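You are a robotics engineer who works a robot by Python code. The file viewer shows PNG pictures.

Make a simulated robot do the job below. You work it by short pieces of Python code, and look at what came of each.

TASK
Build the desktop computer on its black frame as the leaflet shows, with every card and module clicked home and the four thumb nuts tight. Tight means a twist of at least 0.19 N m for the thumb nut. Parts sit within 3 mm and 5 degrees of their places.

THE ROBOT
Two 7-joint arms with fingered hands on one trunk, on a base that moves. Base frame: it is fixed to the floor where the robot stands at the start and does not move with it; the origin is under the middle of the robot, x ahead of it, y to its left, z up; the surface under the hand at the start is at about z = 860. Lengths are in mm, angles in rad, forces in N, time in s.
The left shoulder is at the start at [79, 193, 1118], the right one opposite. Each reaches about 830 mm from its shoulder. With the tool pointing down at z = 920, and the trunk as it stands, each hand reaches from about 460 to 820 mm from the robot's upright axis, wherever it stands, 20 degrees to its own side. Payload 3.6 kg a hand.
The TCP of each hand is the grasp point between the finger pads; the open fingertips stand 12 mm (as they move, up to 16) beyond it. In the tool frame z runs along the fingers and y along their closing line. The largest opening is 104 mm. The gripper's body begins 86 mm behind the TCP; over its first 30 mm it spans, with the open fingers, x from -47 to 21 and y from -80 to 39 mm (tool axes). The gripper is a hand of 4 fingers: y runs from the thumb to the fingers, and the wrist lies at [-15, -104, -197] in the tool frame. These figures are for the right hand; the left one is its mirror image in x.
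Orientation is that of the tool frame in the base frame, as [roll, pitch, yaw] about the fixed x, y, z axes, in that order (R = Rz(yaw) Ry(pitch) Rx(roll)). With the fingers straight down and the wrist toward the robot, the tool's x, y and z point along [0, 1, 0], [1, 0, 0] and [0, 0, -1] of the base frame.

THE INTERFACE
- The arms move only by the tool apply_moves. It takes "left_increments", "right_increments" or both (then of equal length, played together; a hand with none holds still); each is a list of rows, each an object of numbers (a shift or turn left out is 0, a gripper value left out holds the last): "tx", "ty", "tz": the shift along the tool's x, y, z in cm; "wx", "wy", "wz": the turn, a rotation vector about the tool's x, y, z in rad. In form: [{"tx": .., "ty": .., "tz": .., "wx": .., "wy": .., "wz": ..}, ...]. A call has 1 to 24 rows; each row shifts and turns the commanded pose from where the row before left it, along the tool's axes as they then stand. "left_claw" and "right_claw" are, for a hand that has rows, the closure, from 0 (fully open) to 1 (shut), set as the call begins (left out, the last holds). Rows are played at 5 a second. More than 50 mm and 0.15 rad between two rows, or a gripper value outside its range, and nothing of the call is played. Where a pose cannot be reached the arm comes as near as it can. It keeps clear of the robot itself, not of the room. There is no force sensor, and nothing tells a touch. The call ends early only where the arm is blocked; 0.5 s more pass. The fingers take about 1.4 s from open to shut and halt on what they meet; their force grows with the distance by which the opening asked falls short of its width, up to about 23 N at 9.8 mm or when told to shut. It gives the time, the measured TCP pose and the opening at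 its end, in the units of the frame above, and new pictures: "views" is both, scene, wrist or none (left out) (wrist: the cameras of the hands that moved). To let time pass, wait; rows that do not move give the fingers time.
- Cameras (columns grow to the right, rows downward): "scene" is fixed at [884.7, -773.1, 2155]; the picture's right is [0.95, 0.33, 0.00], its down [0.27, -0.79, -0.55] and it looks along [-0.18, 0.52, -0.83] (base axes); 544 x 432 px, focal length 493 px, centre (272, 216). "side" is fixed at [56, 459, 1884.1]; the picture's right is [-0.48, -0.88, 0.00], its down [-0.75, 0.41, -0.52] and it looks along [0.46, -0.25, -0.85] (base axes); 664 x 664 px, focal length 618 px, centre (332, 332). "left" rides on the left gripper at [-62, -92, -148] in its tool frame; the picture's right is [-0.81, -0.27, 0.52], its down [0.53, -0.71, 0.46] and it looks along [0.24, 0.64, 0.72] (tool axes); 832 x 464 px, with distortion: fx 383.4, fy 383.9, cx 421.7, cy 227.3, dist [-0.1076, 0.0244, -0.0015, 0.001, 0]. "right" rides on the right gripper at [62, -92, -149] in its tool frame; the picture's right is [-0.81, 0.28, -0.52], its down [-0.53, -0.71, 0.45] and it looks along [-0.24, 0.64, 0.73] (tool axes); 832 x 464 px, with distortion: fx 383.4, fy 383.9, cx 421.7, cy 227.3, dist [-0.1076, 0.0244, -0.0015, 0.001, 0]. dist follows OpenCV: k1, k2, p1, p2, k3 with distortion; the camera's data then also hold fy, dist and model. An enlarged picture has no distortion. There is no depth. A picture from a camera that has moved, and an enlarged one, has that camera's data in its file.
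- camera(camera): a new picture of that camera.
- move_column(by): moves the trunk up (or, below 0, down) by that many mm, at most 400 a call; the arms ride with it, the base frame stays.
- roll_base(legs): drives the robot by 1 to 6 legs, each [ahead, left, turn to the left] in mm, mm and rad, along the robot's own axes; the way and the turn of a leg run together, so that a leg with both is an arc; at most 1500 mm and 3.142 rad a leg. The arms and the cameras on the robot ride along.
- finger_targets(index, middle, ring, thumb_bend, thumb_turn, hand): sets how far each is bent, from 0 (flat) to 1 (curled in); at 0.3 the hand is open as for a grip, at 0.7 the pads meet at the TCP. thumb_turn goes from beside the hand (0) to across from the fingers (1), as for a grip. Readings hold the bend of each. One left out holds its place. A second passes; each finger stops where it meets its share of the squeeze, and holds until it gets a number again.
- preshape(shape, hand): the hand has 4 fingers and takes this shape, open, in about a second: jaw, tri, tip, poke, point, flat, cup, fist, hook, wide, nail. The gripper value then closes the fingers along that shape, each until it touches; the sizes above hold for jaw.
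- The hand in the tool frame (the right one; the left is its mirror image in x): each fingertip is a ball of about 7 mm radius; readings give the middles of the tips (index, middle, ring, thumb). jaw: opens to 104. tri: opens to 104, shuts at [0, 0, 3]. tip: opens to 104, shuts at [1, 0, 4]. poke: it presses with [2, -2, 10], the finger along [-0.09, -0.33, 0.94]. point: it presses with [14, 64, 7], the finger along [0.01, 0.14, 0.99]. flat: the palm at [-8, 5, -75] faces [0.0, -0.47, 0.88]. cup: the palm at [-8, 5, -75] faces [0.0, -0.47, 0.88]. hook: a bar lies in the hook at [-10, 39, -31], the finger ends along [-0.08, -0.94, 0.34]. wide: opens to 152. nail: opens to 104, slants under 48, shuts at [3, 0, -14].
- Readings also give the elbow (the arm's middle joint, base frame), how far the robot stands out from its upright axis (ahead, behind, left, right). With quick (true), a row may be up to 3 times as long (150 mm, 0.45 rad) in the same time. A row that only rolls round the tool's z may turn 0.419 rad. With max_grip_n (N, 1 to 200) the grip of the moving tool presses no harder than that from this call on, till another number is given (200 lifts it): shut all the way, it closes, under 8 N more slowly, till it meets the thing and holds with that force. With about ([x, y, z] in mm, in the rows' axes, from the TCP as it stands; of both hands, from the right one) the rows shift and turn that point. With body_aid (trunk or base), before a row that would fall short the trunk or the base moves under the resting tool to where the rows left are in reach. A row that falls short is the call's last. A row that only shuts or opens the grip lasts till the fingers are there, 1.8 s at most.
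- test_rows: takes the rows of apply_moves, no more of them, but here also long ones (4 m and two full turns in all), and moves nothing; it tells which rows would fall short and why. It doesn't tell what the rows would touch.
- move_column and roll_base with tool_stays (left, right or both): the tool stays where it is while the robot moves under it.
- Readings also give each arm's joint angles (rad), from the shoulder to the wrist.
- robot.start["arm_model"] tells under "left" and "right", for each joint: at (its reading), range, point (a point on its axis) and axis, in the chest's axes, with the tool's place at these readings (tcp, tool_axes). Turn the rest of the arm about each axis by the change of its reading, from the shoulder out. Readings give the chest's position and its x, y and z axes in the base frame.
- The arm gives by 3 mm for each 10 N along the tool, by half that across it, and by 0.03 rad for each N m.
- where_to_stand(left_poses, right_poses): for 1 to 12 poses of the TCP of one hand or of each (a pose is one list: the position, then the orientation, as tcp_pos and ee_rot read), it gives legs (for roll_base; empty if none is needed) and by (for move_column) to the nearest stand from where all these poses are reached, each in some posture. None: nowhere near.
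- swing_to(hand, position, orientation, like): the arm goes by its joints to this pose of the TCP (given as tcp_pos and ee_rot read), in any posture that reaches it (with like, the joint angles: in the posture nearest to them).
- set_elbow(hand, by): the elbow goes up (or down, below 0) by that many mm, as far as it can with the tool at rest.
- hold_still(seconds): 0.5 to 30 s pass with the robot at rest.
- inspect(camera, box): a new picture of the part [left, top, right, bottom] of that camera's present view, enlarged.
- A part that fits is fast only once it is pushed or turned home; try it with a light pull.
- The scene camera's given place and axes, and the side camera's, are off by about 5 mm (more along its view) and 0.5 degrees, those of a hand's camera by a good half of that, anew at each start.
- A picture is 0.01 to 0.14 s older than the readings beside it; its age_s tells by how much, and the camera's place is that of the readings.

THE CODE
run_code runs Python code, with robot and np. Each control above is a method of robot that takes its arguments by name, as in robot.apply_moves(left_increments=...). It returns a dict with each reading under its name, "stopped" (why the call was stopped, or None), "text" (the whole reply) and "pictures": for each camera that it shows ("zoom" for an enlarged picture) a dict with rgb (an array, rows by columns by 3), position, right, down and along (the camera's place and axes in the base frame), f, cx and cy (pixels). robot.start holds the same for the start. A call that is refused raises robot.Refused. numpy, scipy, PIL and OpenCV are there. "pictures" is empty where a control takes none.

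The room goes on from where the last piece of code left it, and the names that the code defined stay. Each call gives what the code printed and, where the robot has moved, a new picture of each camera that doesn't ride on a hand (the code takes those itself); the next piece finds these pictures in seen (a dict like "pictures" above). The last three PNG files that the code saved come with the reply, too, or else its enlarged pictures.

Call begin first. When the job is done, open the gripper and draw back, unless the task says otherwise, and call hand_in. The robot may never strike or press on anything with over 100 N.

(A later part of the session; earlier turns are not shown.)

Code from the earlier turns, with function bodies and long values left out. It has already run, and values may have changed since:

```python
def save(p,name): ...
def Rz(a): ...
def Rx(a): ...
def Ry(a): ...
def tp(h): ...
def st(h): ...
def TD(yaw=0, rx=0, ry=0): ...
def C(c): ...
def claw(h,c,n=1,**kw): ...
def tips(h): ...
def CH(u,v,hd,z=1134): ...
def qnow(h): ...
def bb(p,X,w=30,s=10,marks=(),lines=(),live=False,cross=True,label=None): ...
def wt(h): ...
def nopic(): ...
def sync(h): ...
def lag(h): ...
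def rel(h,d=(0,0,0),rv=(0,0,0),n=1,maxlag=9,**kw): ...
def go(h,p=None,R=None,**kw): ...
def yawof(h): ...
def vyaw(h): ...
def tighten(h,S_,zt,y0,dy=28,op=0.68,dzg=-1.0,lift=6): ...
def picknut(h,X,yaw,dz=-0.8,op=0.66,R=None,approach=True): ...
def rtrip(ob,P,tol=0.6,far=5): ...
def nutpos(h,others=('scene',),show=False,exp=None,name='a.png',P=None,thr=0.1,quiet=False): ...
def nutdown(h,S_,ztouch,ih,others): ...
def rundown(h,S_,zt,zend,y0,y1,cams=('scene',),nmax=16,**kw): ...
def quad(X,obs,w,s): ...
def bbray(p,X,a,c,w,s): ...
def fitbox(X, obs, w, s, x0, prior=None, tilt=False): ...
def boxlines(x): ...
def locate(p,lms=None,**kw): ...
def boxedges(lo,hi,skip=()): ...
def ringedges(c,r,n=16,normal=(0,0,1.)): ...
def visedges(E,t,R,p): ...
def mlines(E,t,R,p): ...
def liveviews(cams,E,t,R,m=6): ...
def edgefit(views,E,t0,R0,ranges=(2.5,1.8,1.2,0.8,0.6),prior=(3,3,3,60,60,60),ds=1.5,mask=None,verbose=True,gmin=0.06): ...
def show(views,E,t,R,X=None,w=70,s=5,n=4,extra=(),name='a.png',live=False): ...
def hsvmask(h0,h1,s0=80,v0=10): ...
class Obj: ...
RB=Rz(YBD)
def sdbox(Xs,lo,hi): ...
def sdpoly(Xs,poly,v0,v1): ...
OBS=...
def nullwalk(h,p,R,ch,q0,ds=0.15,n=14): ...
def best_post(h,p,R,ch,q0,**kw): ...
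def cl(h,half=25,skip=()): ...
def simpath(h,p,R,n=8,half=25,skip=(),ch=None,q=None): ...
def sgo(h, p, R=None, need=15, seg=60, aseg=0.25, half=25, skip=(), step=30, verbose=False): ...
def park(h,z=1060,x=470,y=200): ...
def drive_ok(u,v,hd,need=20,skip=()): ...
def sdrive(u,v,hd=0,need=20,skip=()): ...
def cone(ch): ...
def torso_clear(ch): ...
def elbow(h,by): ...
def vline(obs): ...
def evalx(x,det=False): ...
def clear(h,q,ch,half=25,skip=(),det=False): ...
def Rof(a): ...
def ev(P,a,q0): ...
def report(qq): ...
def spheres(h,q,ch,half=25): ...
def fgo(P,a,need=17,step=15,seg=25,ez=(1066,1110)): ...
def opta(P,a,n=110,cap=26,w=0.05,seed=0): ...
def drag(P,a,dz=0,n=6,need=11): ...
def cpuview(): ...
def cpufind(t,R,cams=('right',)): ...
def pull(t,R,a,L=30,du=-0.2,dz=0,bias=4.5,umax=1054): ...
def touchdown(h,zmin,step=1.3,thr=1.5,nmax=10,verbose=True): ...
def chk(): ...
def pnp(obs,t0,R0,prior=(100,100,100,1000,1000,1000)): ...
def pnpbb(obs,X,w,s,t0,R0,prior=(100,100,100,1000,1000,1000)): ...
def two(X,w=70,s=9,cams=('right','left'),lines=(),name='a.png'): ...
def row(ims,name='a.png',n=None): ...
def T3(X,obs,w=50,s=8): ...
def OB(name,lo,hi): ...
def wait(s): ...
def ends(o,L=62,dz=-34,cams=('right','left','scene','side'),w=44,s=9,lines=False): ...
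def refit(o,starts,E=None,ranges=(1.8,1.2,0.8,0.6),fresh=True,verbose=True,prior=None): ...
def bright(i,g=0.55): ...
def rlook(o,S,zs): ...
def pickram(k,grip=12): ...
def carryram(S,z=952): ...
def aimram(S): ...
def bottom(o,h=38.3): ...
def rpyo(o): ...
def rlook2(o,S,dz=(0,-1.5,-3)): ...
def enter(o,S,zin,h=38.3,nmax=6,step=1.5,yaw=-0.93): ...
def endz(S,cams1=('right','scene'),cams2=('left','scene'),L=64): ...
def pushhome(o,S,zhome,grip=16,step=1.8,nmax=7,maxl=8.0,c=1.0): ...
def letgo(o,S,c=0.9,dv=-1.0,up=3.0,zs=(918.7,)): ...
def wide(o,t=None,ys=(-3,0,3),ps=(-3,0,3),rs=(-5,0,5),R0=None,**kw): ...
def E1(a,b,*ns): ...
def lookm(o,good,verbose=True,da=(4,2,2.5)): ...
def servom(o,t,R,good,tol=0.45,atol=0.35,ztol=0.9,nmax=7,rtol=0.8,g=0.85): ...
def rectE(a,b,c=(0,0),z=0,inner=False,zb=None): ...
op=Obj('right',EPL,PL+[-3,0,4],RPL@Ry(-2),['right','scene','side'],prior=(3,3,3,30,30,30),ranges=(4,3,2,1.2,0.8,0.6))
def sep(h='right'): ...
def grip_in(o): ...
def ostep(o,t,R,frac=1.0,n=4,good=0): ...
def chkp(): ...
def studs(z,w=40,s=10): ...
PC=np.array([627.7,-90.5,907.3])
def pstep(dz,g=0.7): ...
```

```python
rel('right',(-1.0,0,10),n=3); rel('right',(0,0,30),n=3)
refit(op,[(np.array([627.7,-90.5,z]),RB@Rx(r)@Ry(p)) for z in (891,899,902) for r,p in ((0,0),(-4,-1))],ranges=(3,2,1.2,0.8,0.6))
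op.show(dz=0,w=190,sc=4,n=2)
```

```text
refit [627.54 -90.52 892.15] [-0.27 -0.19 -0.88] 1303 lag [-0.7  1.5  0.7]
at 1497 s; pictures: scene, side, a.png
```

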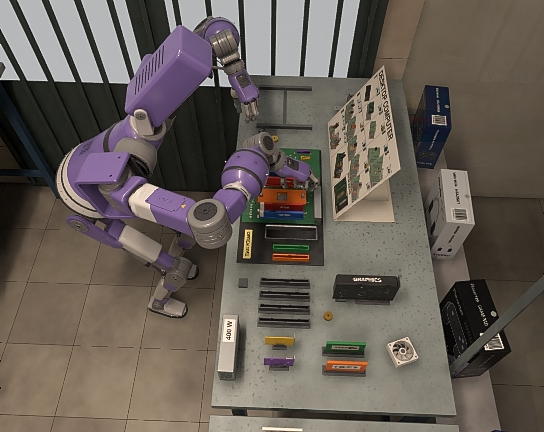

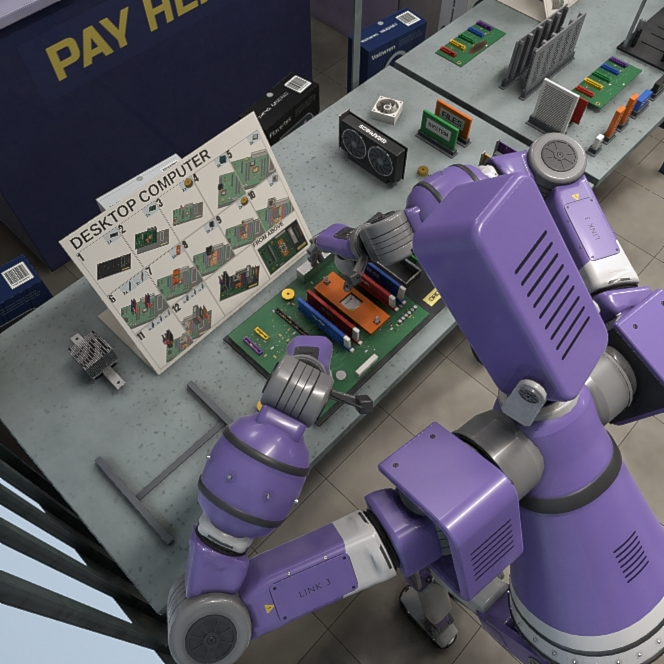

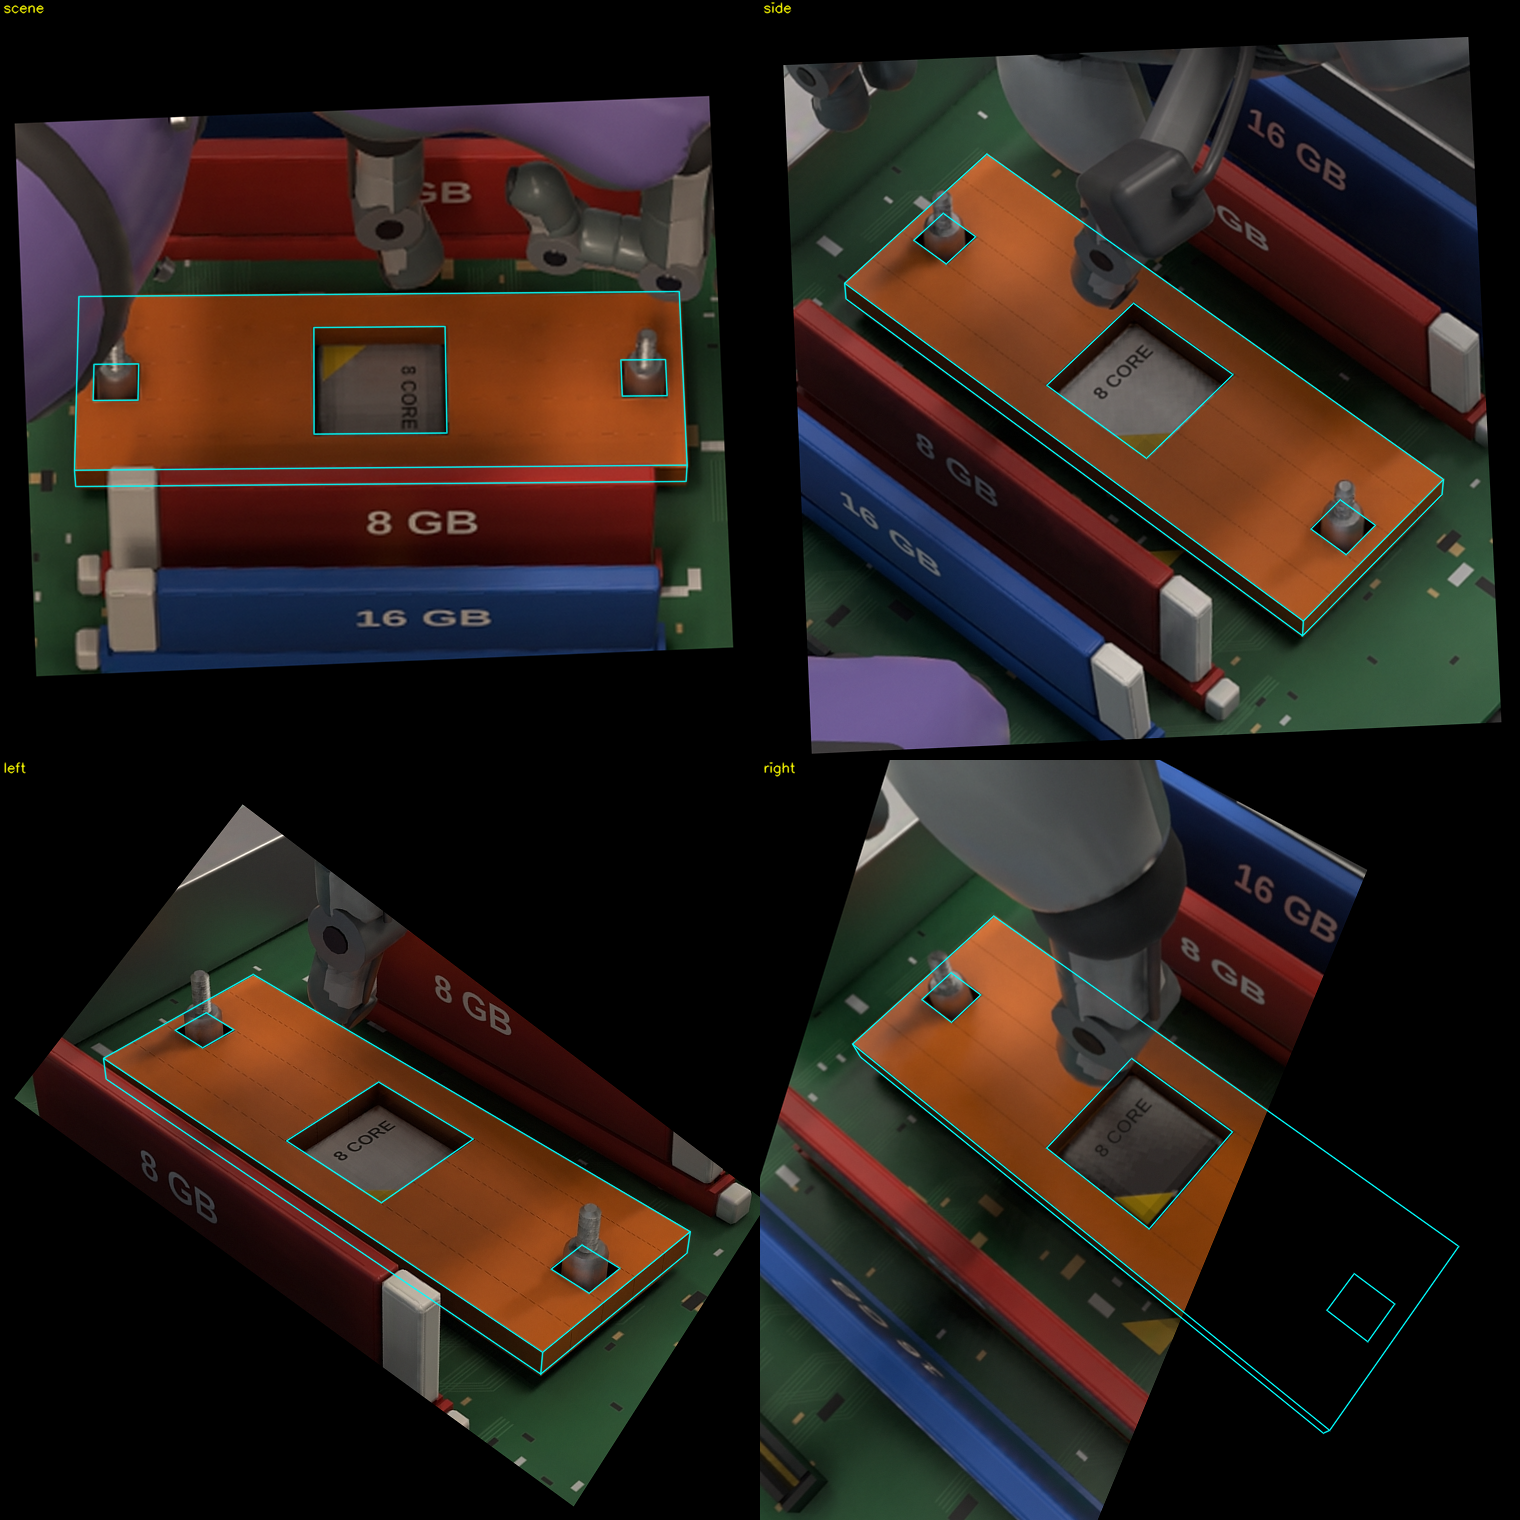

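```python
claw('right',0.64,n=3,max_grip_n=200); print(tips('right')[[0,1,3]])
Rp=Ry(-1.3)@TD(-1)
go('right',np.array([627.7,-90.5,940.]),Rp,step=20); go('right',np.array([627.7,-90.5,908.]),Rp,step=10,fix=1)
sync('right')
for i in range(7):
    rel('right',(0,0,-2.0),n=2); l=lag('right'); print(round(tp('right')[0][2],1),np.round(l,1),np.round(tips('right')[[0,1,3],2],1))
    if l[2]>6: break
refit(op,[(np.array([627.7,-90.5,z]),RB) for z in (891,892.2)])
rel('right',(0,0,15),n=3); rel('right',(0,0,35),n=3)
refit(op,[(np.array([627.7,-90.5,z]),RB) for z in (891,892.2)])
studs(894)
```

```text
[[  9.   26.3   3.8]
 [ -8.1  25.5   4.1]
 [ -0.7 -26.9   3.2]]
906.0 [-0.5  0.4  1. ] [3.8 4.1 3.5]
905.9 [0.2 0.2 2.9] [3.8 4.1 2.9]
905.8 [0.  0.3 4.8] [3.8 4.1 2.9]
905.7 [0.2 0.4 6.7] [3.8 4.1 2.9]
refit [627.57 -90.47 892.37] [-0.18 -0.99 -0.92] 1252 lag [0.2 0.4 6.7]
refit [627.56 -90.41 892.35] [-0.44 -0.09 -0.93] 1420 lag [-1.5  0.8  0.3]
at 1506 s; pictures: scene, side, a.png
```

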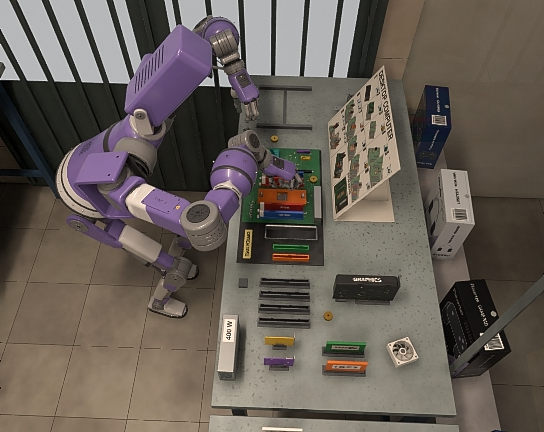

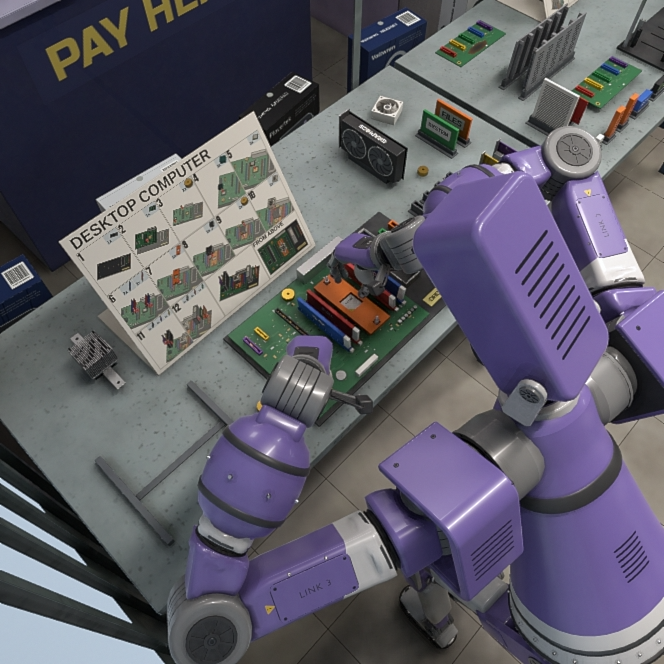

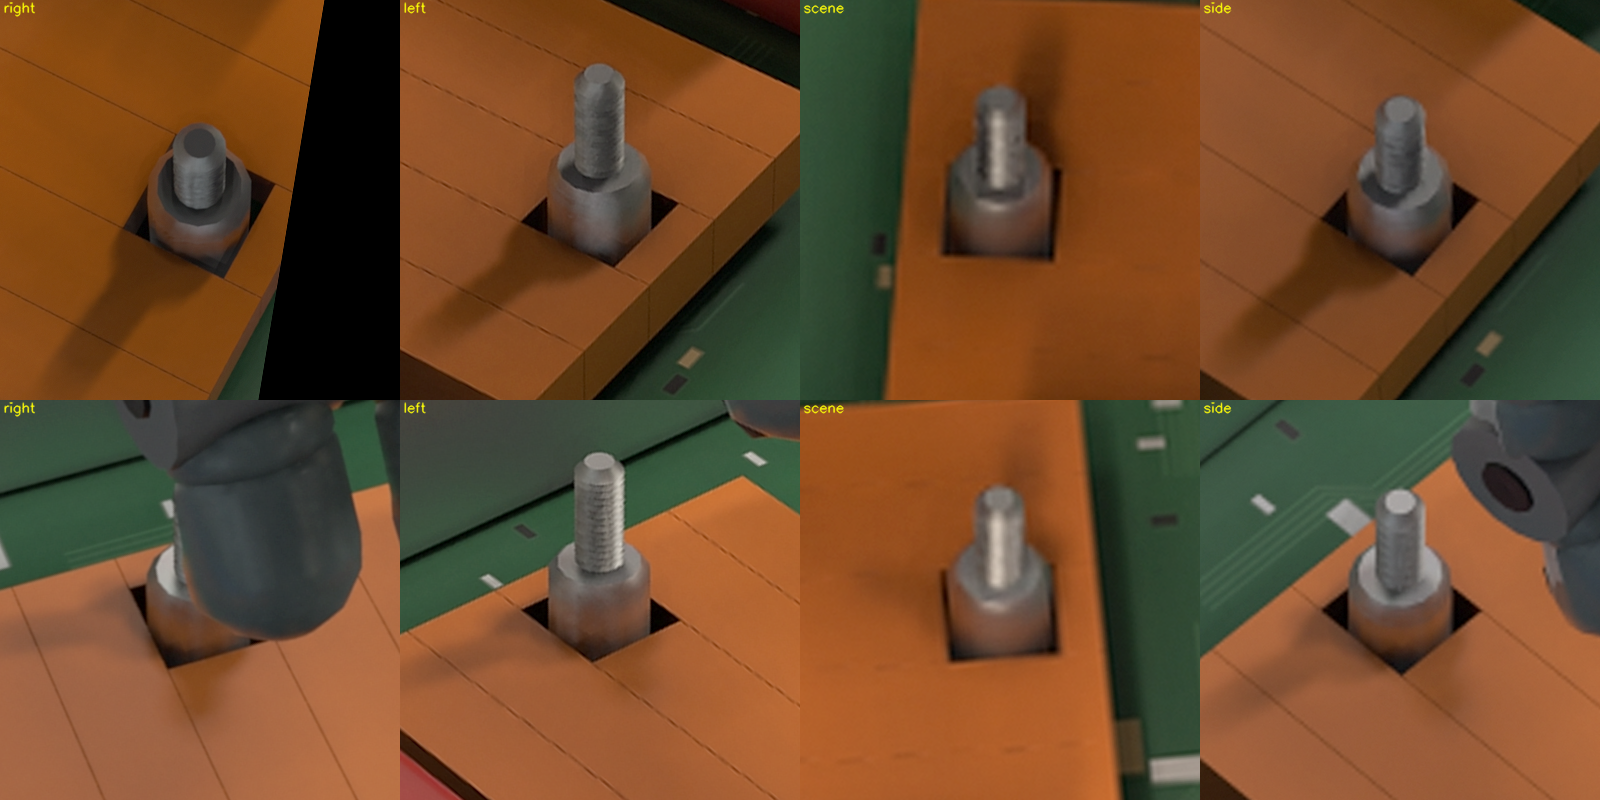

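```python
sgo('right',np.array([620,-120,1020.]),TD(-10)); sgo('right',np.array([560,-260,1050.]),TD(-10))
sgo('left',np.array([600,230,1040.]),TD(-10)); sgo('left',np.array([690,290,1020.]),TD(0)); print(cl('left'))
pl=locate(C('left')); pside=C('side'); psc=C('scene'); print(pl['nLM'])
Xh=np.array([897,321,890.])
row([bb(p,Xh,170,4.5,live=True,label=p['cam']) for p in (pl,pside)]); save(pl,'b.png')
```

```text
(42, 'fence', 5)
130
at 1515 s; pictures: scene, side, a.png, b.png
```

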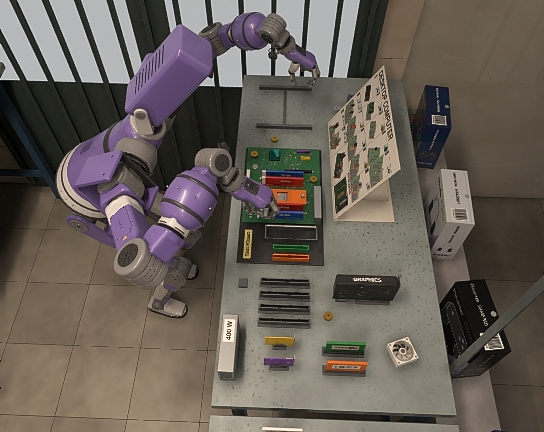

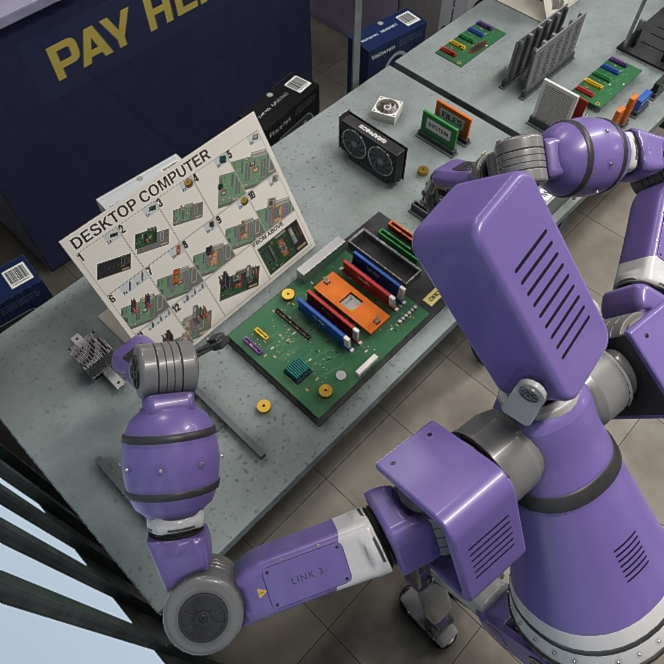

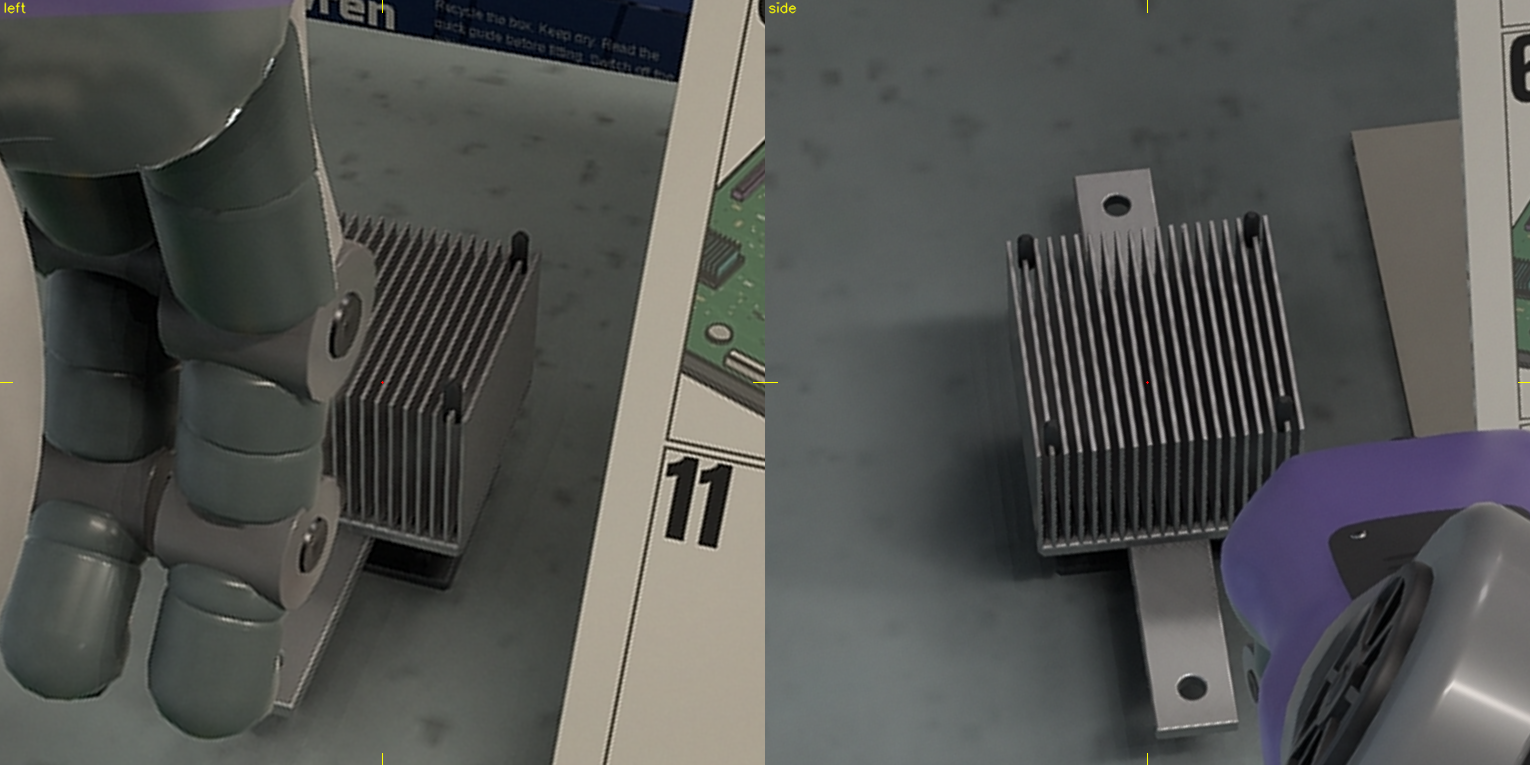

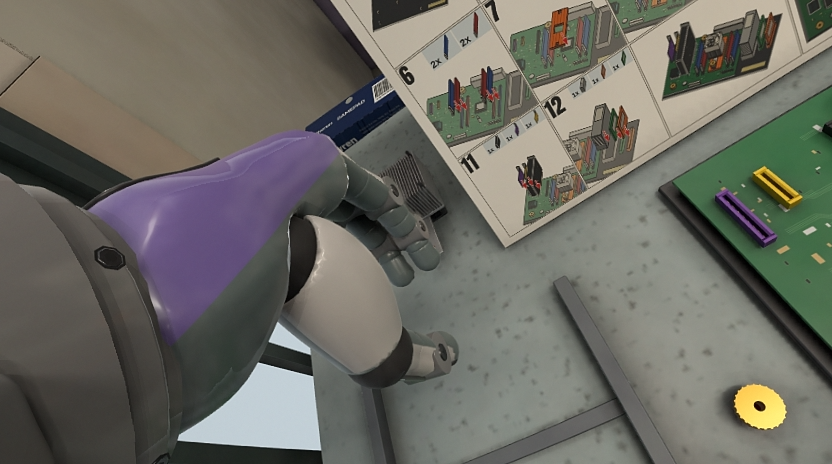

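```python
sgo('left',np.array([690,300,1020.]),TD(28)); print(cl('left'))
p1=locate(C('left')); z1=bb(p1,Xh,170,4.5,live=True,label='p1'); pside=C('side'); zs=bb(pside,Xh,170,4.5,live=True,label='side')
sgo('left',np.array([760,400,985.]),TD(20),need=20); print(cl('left'))
p2=locate(C('left')); z2=bb(p2,Xh,170,4.5,live=True,label='p2'); print(p1['nLM'],p2['nLM'],p1['position'],p2['position'])
row([z1,z2,zs],n=2)
```

```text
(60, 'fence', 5)
(53, 'fence', 5)
81 11 [ 637.743  200.454 1168.386] [ 692.396  309.188 1134.066]
at 1520 s; pictures: scene, side, a.png
```

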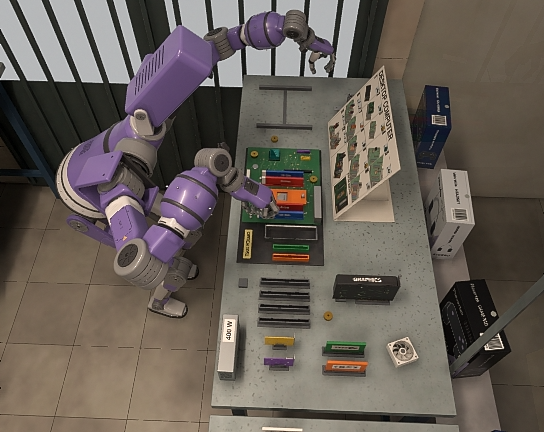

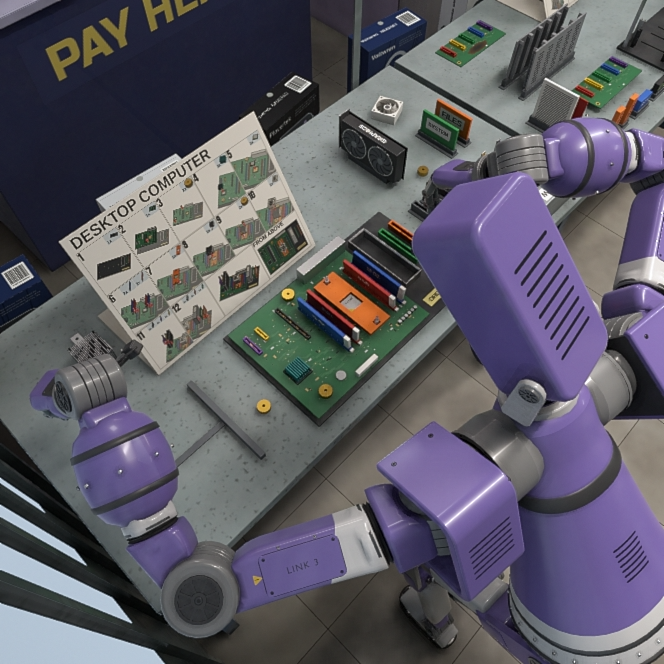

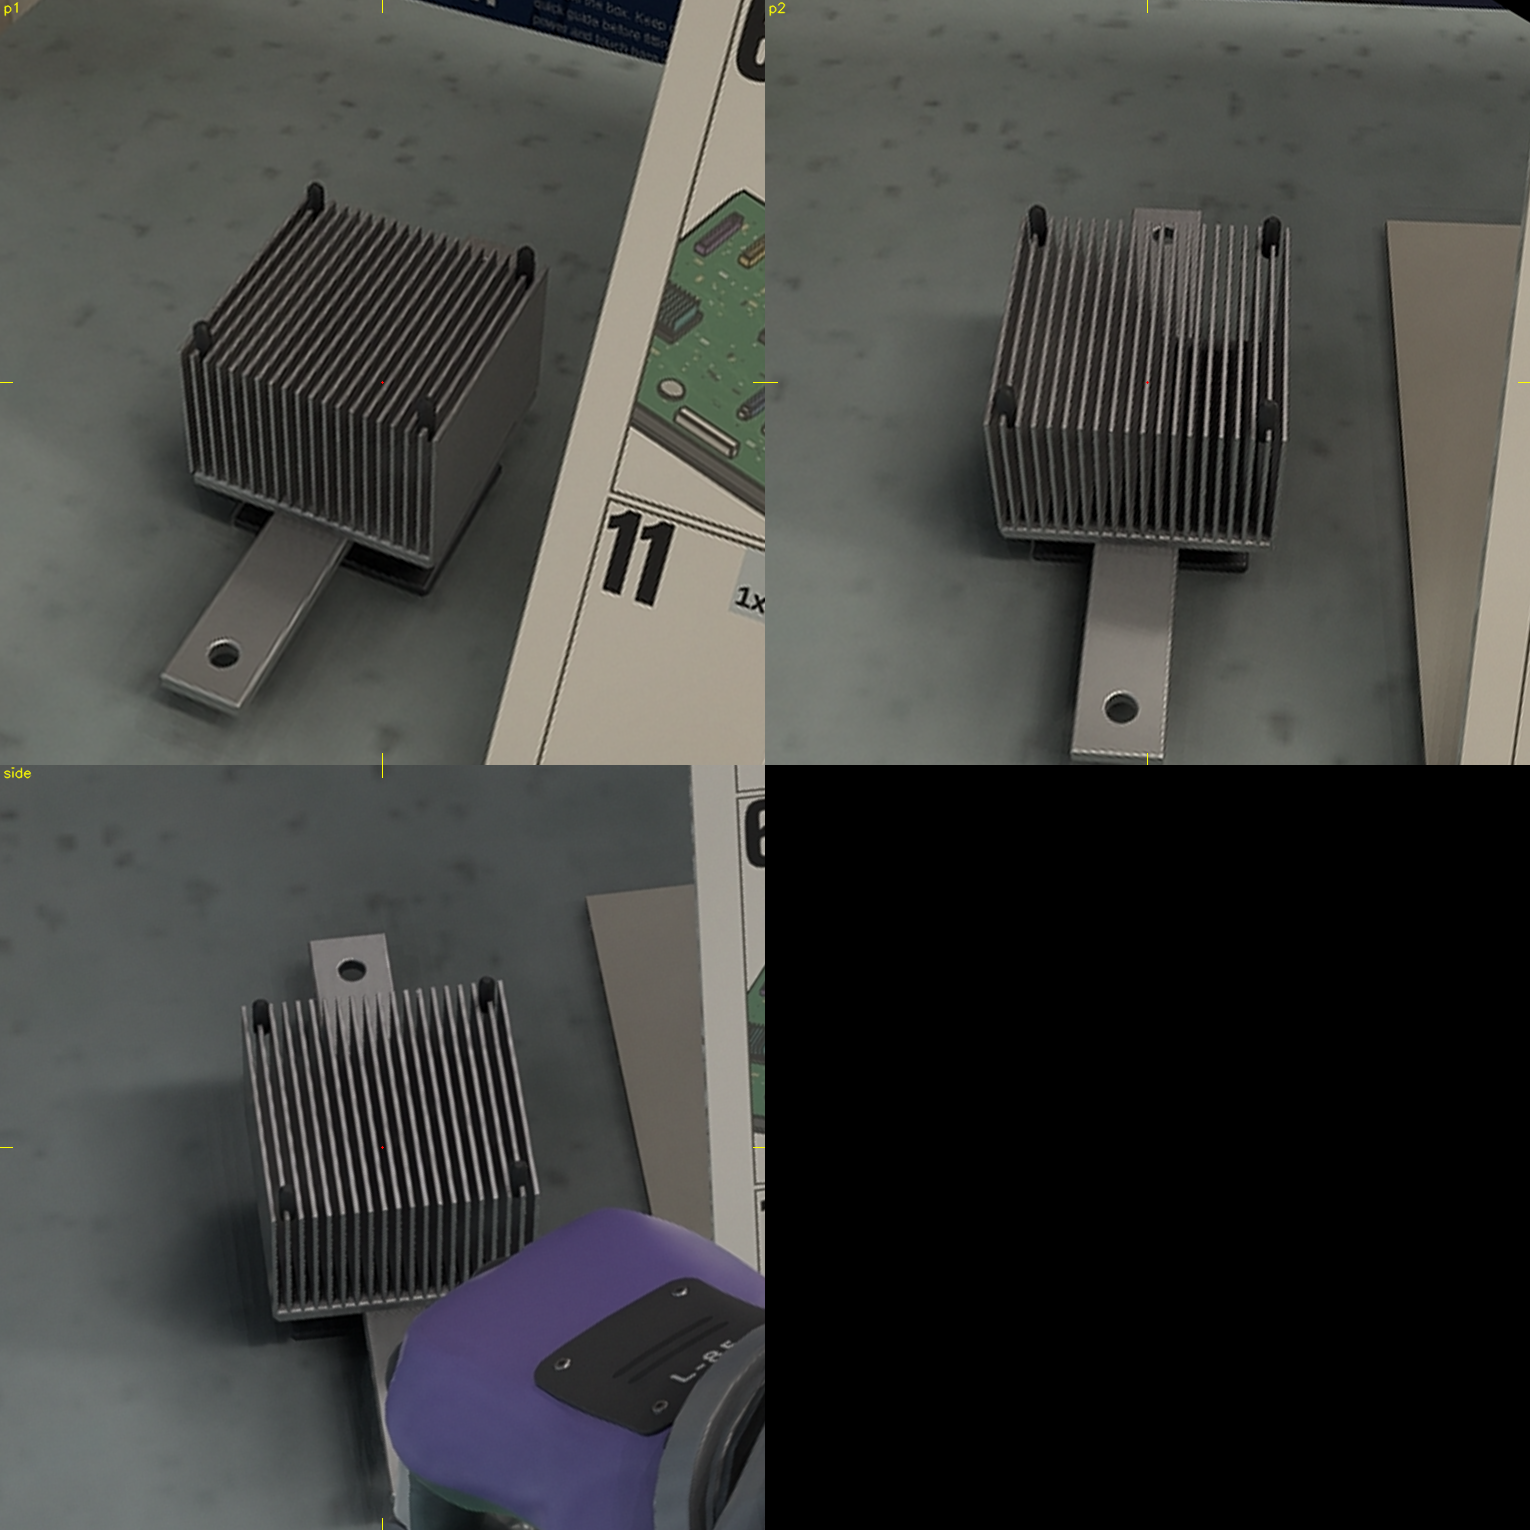

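```python
pts={'holeN':[(p1,(223,654)),(p2,(356,708)),(pside,(427,687))],'holeF':[(p2,(399,235)),(pside,(351,205))],
'tabNL':[(p1,(162,677)),(p2,(307,752)),(pside,(393,727))],'tabNR':[(p1,(241,709)),(p2,(398,757)),(pside,(472,721))],
'tabFL':[(p2,(369,209)),(pside,(310,176))],'tabFR':[(p2,(436,211)),(pside,(385,169))],
'topNL':[(p1,(182,347)),(p2,(221,424)),(pside,(273,455))],'topNR':[(p1,(436,441)),(p2,(522,440)),(pside,(538,428))],
'topFR':[(p1,(548,267)),(p2,(524,227)),(pside,(502,216))],'topFL':[(p1,(310,200)),(p2,(260,215)),(pside,(243,242))],
'botNL':[(p1,(194,483)),(p2,(237,538)),(pside,(276,556))],'botNR':[(p1,(432,566)),(p2,(506,548))],
'pinNL':[(p1,(202,323)),(p2,(241,388)),(pside,(286,423))],'pinNR':[(p1,(427,399)),(p2,(504,403)),(pside,(520,397))],'pinFR':[(p1,(526,250)),(p2,(507,220)),(pside,(487,214))],'pinFL':[(p1,(316,185)),(p2,(272,208)),(pside,(261,236))],
'standNR':[(p1,(428,590)),(p2,(483,568))]}
Q={k:T3(Xh,v,170,4.5) for k,v in pts.items()}
for k in Q: print(k,np.round(Q[k][0],1),Q[k][1])
nopic()
```

```text
holeN [823.1 321.8 879.3] [0.07, 0.13, 0.15]
holeF [955.1 320.1 879.3] [0.05, 0.05]
tabNL [813.9 330.5 878.7] [0.42, 0.3, 0.66]
tabNR [814.5 313.2 877. ] [0.19, 0.11, 0.27]
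tabFL [965.4 328.3 878.2] [0.16, 0.16]
tabFR [963.8 311.  879.9] [0.08, 0.08]
topNL [861.3 349.7 919. ] [0.73, 0.57, 0.16]
topNR [860.3 292.4 918.5] [0.15, 0.11, 0.09]
topFR [917.8 291.6 918.7] [0.39, 0.46, 0.13]
topFL [919.5 349.  917.1] [0.98, 0.74, 0.33]
botNL [861.3 349.8 879.3] [0.11, 0.2, 0.25]
botNR [861.2 292.9 879.9] [0.17, 0.17]
pinNL [865.1 346.2 924.5] [0.06, 0.13, 0.07]
pinNR [864.1 296.1 925.1] [0.19, 0.17, 0.35]
pinFR [914.3 295.6 924.4] [0.2, 0.14, 0.23]
pinFL [915.  345.4 924.7] [0.1, 0.16, 0.24]
standNR [868.1 296.7 861.9] [0.25, 0.25]
at 1520 s; pictures: none, as the robot has not moved
```

```python
HS=np.array([889.3,320.9,879.3]); RHS=Rz(-0.75)
OB('cool',(552,-118,884),(704,-63,911))
Gs=HS+[0,0,25.]
for (u,v,hd) in ((135,-10,-9),(160,0,0),(160,40,0),(180,20,5),(180,0,-10),(160,-30,10),(190,40,-10)):
    ch=CH(u,v,hd,1100)
    r=[best_post('left',P,TD(y),ch,qnow('left'),skip=('sink','cool','board'),half=38) for P,y in ((Gs,-0.75),(Gs+[0,0,90],-0.75),(np.array([627.7,-90.5,926]),-1))]
    print(u,v,hd,[(round(a),None if q is None else np.round(q,2).tolist()) for a,q in r])
print(st('left'))
```

```text
135 -10 -9 [(36, [1.82, 0.83, -0.79, 0.95, 0.99, -1.21, 0.11]), (38, [2.03, 0.78, -0.79, 0.86, 0.97, -1.37, 0.06]), (39, [2.82, 0.24, -2.15, 2.04, 1.34, -1.13, 1.96])]
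160 0 0 [(36, [1.86, 0.64, -0.85, 0.98, 0.95, -1.23, 0.17]), (38, [2.05, 0.6, -0.85, 0.9, 0.97, -1.37, 0.12]), (39, [2.85, 0.0, -2.09, 1.95, 1.41, -1.06, 1.96])]
160 40 0 [(36, [1.85, 0.61, -0.89, 1.06, 0.92, -1.25, 0.28]), (38, [2.04, 0.57, -0.89, 0.98, 0.96, -1.39, 0.23]), (39, [2.84, -0.12, -2.07, 1.82, 1.48, -1.06, 1.94])]
180 20 5 [(36, [1.86, 0.55, -0.91, 1.06, 0.93, -1.25, 0.25]), (38, [2.05, 0.51, -0.9, 0.98, 0.98, -1.39, 0.21]), (39, [2.88, -0.16, -2.04, 1.88, 1.48, -1.03, 1.96])]
180 0 -10 [(36, [1.68, 1.02, -0.78, 1.31, 1.04, -1.25, 0.3]), (38, [1.92, 0.99, -0.8, 1.24, 1.06, -1.43, 0.25]), (39, [2.86, 0.19, -2.11, 2.16, 1.37, -1.18, 2.11])]
160 -30 10 [(36, [2.01, 0.3, -0.88, 0.52, 0.98, -1.11, -0.08]), (38, [2.38, 0.17, -2.24, 0.19, 2.37, -1.05, -0.24]), (39, [2.81, -0.07, -2.02, 1.89, 1.4, -1.03, 1.86])]
190 40 -10 [(36, [1.68, 1.01, -0.81, 1.43, 1.0, -1.29, 0.44]), (38, [1.91, 0.98, -0.84, 1.37, 1.05, -1.46, 0.39]), (39, [2.88, 0.05, -2.09, 2.06, 1.44, -1.16, 2.13])]
left uvz [758.4 400.  985.3] rpy [ 0.3  0.  19.9] w 35.2 q [ 1.7   1.28 -0.66  1.56  1.02 -1.52  0.61] elb [ 400.  437. 1054.]
None
at 1520 s; pictures: none, as the robot has not moved
```

```python
def tabE(x0,x1):
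    return [e for e in boxedges((x0,-8.7,-2),(x1,8.7,0)) if not (abs(e[0][0])<30 and abs(e[1][0])<30)]
EHS=boxedges((-28.8,-28.8,0.2),(28.8,28.8,39.4))+tabE(-75.3,-29)+tabE(29,75.3)+ringedges(np.array([-66,0,0.]),3.15,12)+ringedges(np.array([66,0,0.]),3.15,12)
claw('left',0.24,n=4,max_grip_n=200); print(tips('left'))
sgo('left',Gs+[-40,15,85],TD(5),half=38); sgo('left',Gs+[0,0,60],TD(-0.75),half=38,need=10); print(cl('left'))
V=liveviews(['left','side'],EHS,HS,RHS)
o=edgefit(V,EHS,HS,RHS,ranges=(1.5,1,0.7,0.5),prior=(3,3,3,0.1,0.1,5))
show(V,EHS,o[0],o[1],X=HS+[0,0,15],w=180,s=4.2,n=2); print(wt('left'))
```

```text
[[ -9.1  45.7   4.5]
 [  7.5  45.9   4.6]
 [ 24.7  -7.  -56.2]
 [ -0.4 -47.    2.9]]
(34, 'panel', 18)
fit [889.38 320.86 878.34] rpy [ 0.    0.   -0.87] [377, 7] inl 319
[[ 937.   310.2  958.5]
 [ 937.4  326.8  958.5]
 [ 884.8  344.4 1019.4]
 [ 844.4  320.1  960.3]]
at 1524 s; pictures: scene, side, a.png
```

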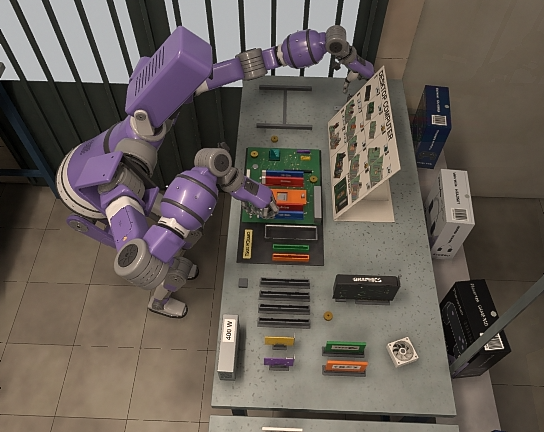

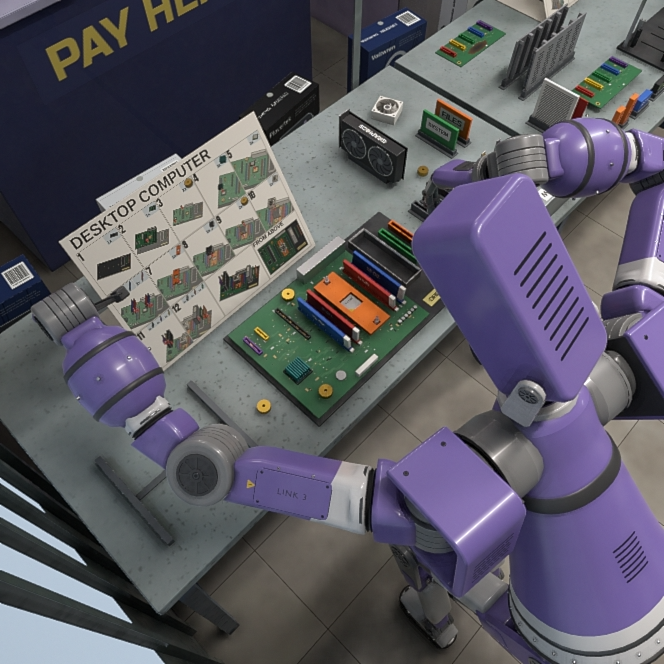

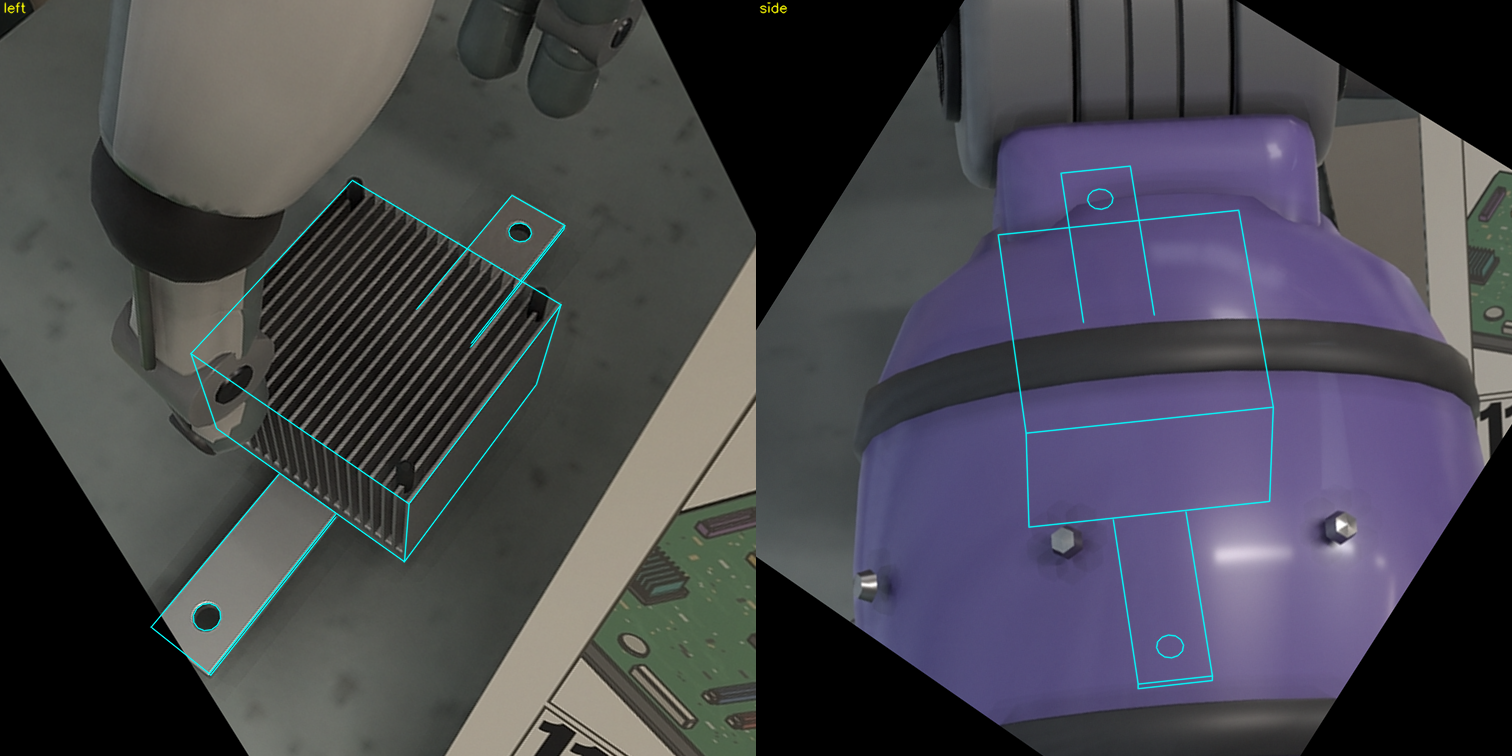

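```python
go('left',Gs+[1.5,0,25],TD(-0.8),step=12,fix=1); go('left',Gs+[1.5,0,0],TD(-0.8),step=8); st('left')
claw('left',0.36,n=3); claw('left',1.0,n=5,max_grip_n=18); wait(1.0); print(tips('left')[[0,1,3]],sep('left'),lag('left'))
oh=Obj('left',EHS,HS.copy(),Rz(-0.8),['left'],prior=(3,3,3,20,20,20),ranges=(2.5,1.8,1.2,0.8,0.6)); oh.grab(); oh.look()
for d in (4,8,12):
    oh.move(np.array([0,0,d*1.]),n=3); oh.look(); print(grip_in(oh))
oh.show(dz=10,w=180,sc=4.2,n=2)
```

```text
left uvz [889.7 319.7 905.1] rpy [-0.1 -0.3 -0.8] w 77.0 q [ 1.84  0.81 -0.74  0.93  0.96 -1.23  0.08] elb [ 506.  339. 1028.]
[[ -8.9  32.3   4.1]
 [  9.   31.7   3.8]
 [ -0.2 -35.    3.2]] 67.0 [ 0.159 -0.157  0.   ]
obj [889.69 320.68 879.95] rpy [-0.71 -0.72 -0.71] inl 242 slip [ 0.4 -0.2  0.6] lag [ 0.2 -0.2  0. ]
obj [888.57 321.15 881.36] rpy [-0.67 -0.99 -0.95] inl 253 slip [-0.   0.1 -0.2] lag [-0.1  1.5 -2.3]
[ 33.7  -8.9  20.9  33.1   8.9  21.4 -33.6  -0.5  22.6]
obj [888.46 321.21 890.58] rpy [-0.71 -1.1  -1.06] inl 260 slip [-0.1 -0.1  0.1] lag [ 0.1  1.7 -1.1]
[ 34.2  -8.7  20.8  35.7   9.9  21.2 -33.1  -0.4  22.7]
obj [888.07 321.17 903.73] rpy [-0.81 -1.01 -0.99] inl 268 slip [-0.1 -0.1  0.2] lag [-1.1  1.4  1. ]
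[ 33.3  -9.1  21.8  33.4   8.9  22.6 -34.1  -0.7  23.6]
at 1533 s; pictures: scene, side, a.png
```

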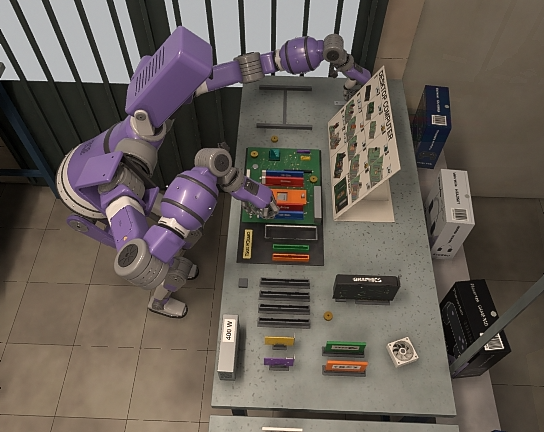

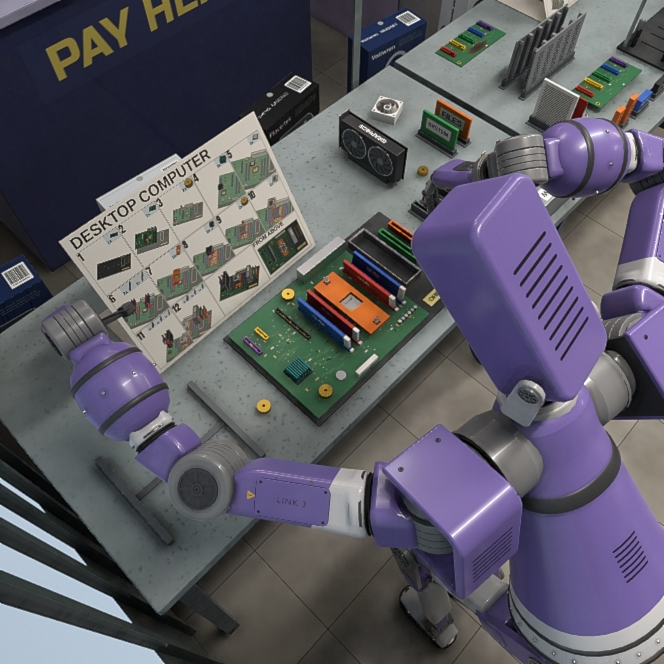

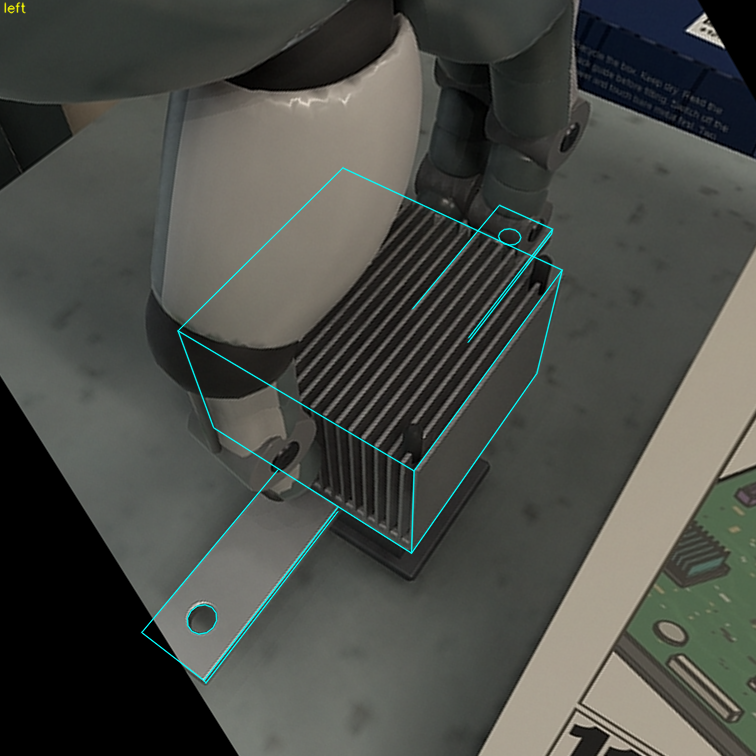

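```python
del OBS['sink']
def chkh():
    if sep('left')<62: raise RuntimeError('sink lost')
sgo('right',np.array([600,-265,1010.]),TD(30))
p,R=tp('left')
sgo('left',np.array([885,322,975.]),TD(-0.9),half=38,step=15); chkh()
sgo('left',np.array([690,300,980.]),TD(-0.9),half=38,step=20); chkh(); oh.look(); print(grip_in(oh))
sgo('left',np.array([640,100,980.]),TD(-0.9),half=38,step=20); chkh()
sgo('left',np.array([628,-90.5,980.]),TD(-0.9),half=38,step=20); chkh(); st('left')
oh.cams=['left','right','scene','side']; oh.look(); oh.look(); print(grip_in(oh))
oh.show(dz=10,w=180,sc=4.2,n=2)
```

```text
obj [687.75 299.5  955.65] rpy [-1.1  -0.76 -0.77] inl 268 slip [ 0.  -0.4 -0.2] lag [0. 0. 0.]
[ 32.8  -8.6  20.7  32.7   8.4  20.8 -34.4   0.3  22.4]
left uvz [628.5 -87.8 978.3] rpy [ 0.2 -0.3 -1.1] w 48.9 q [ 2.31  0.4  -1.44  2.    1.13 -1.78  1.65] elb [ 555.  214. 1138.]
obj [627.61 -87.17 952.03] rpy [-0.65 -0.12 -1.36] inl 823 slip [ 0.2  0.4 -1.1] lag [0. 0. 0.]
obj [627.54 -87.33 952.12] rpy [-0.85 -0.05 -1.55] inl 855 slip [-0.1 -0.2  0.1] lag [0. 0. 0.]
[ 33.4  -9.4  22.   33.3   7.8  22.4 -34.   -1.2  22.8]
at 1550 s; pictures: scene, side, a.png
```

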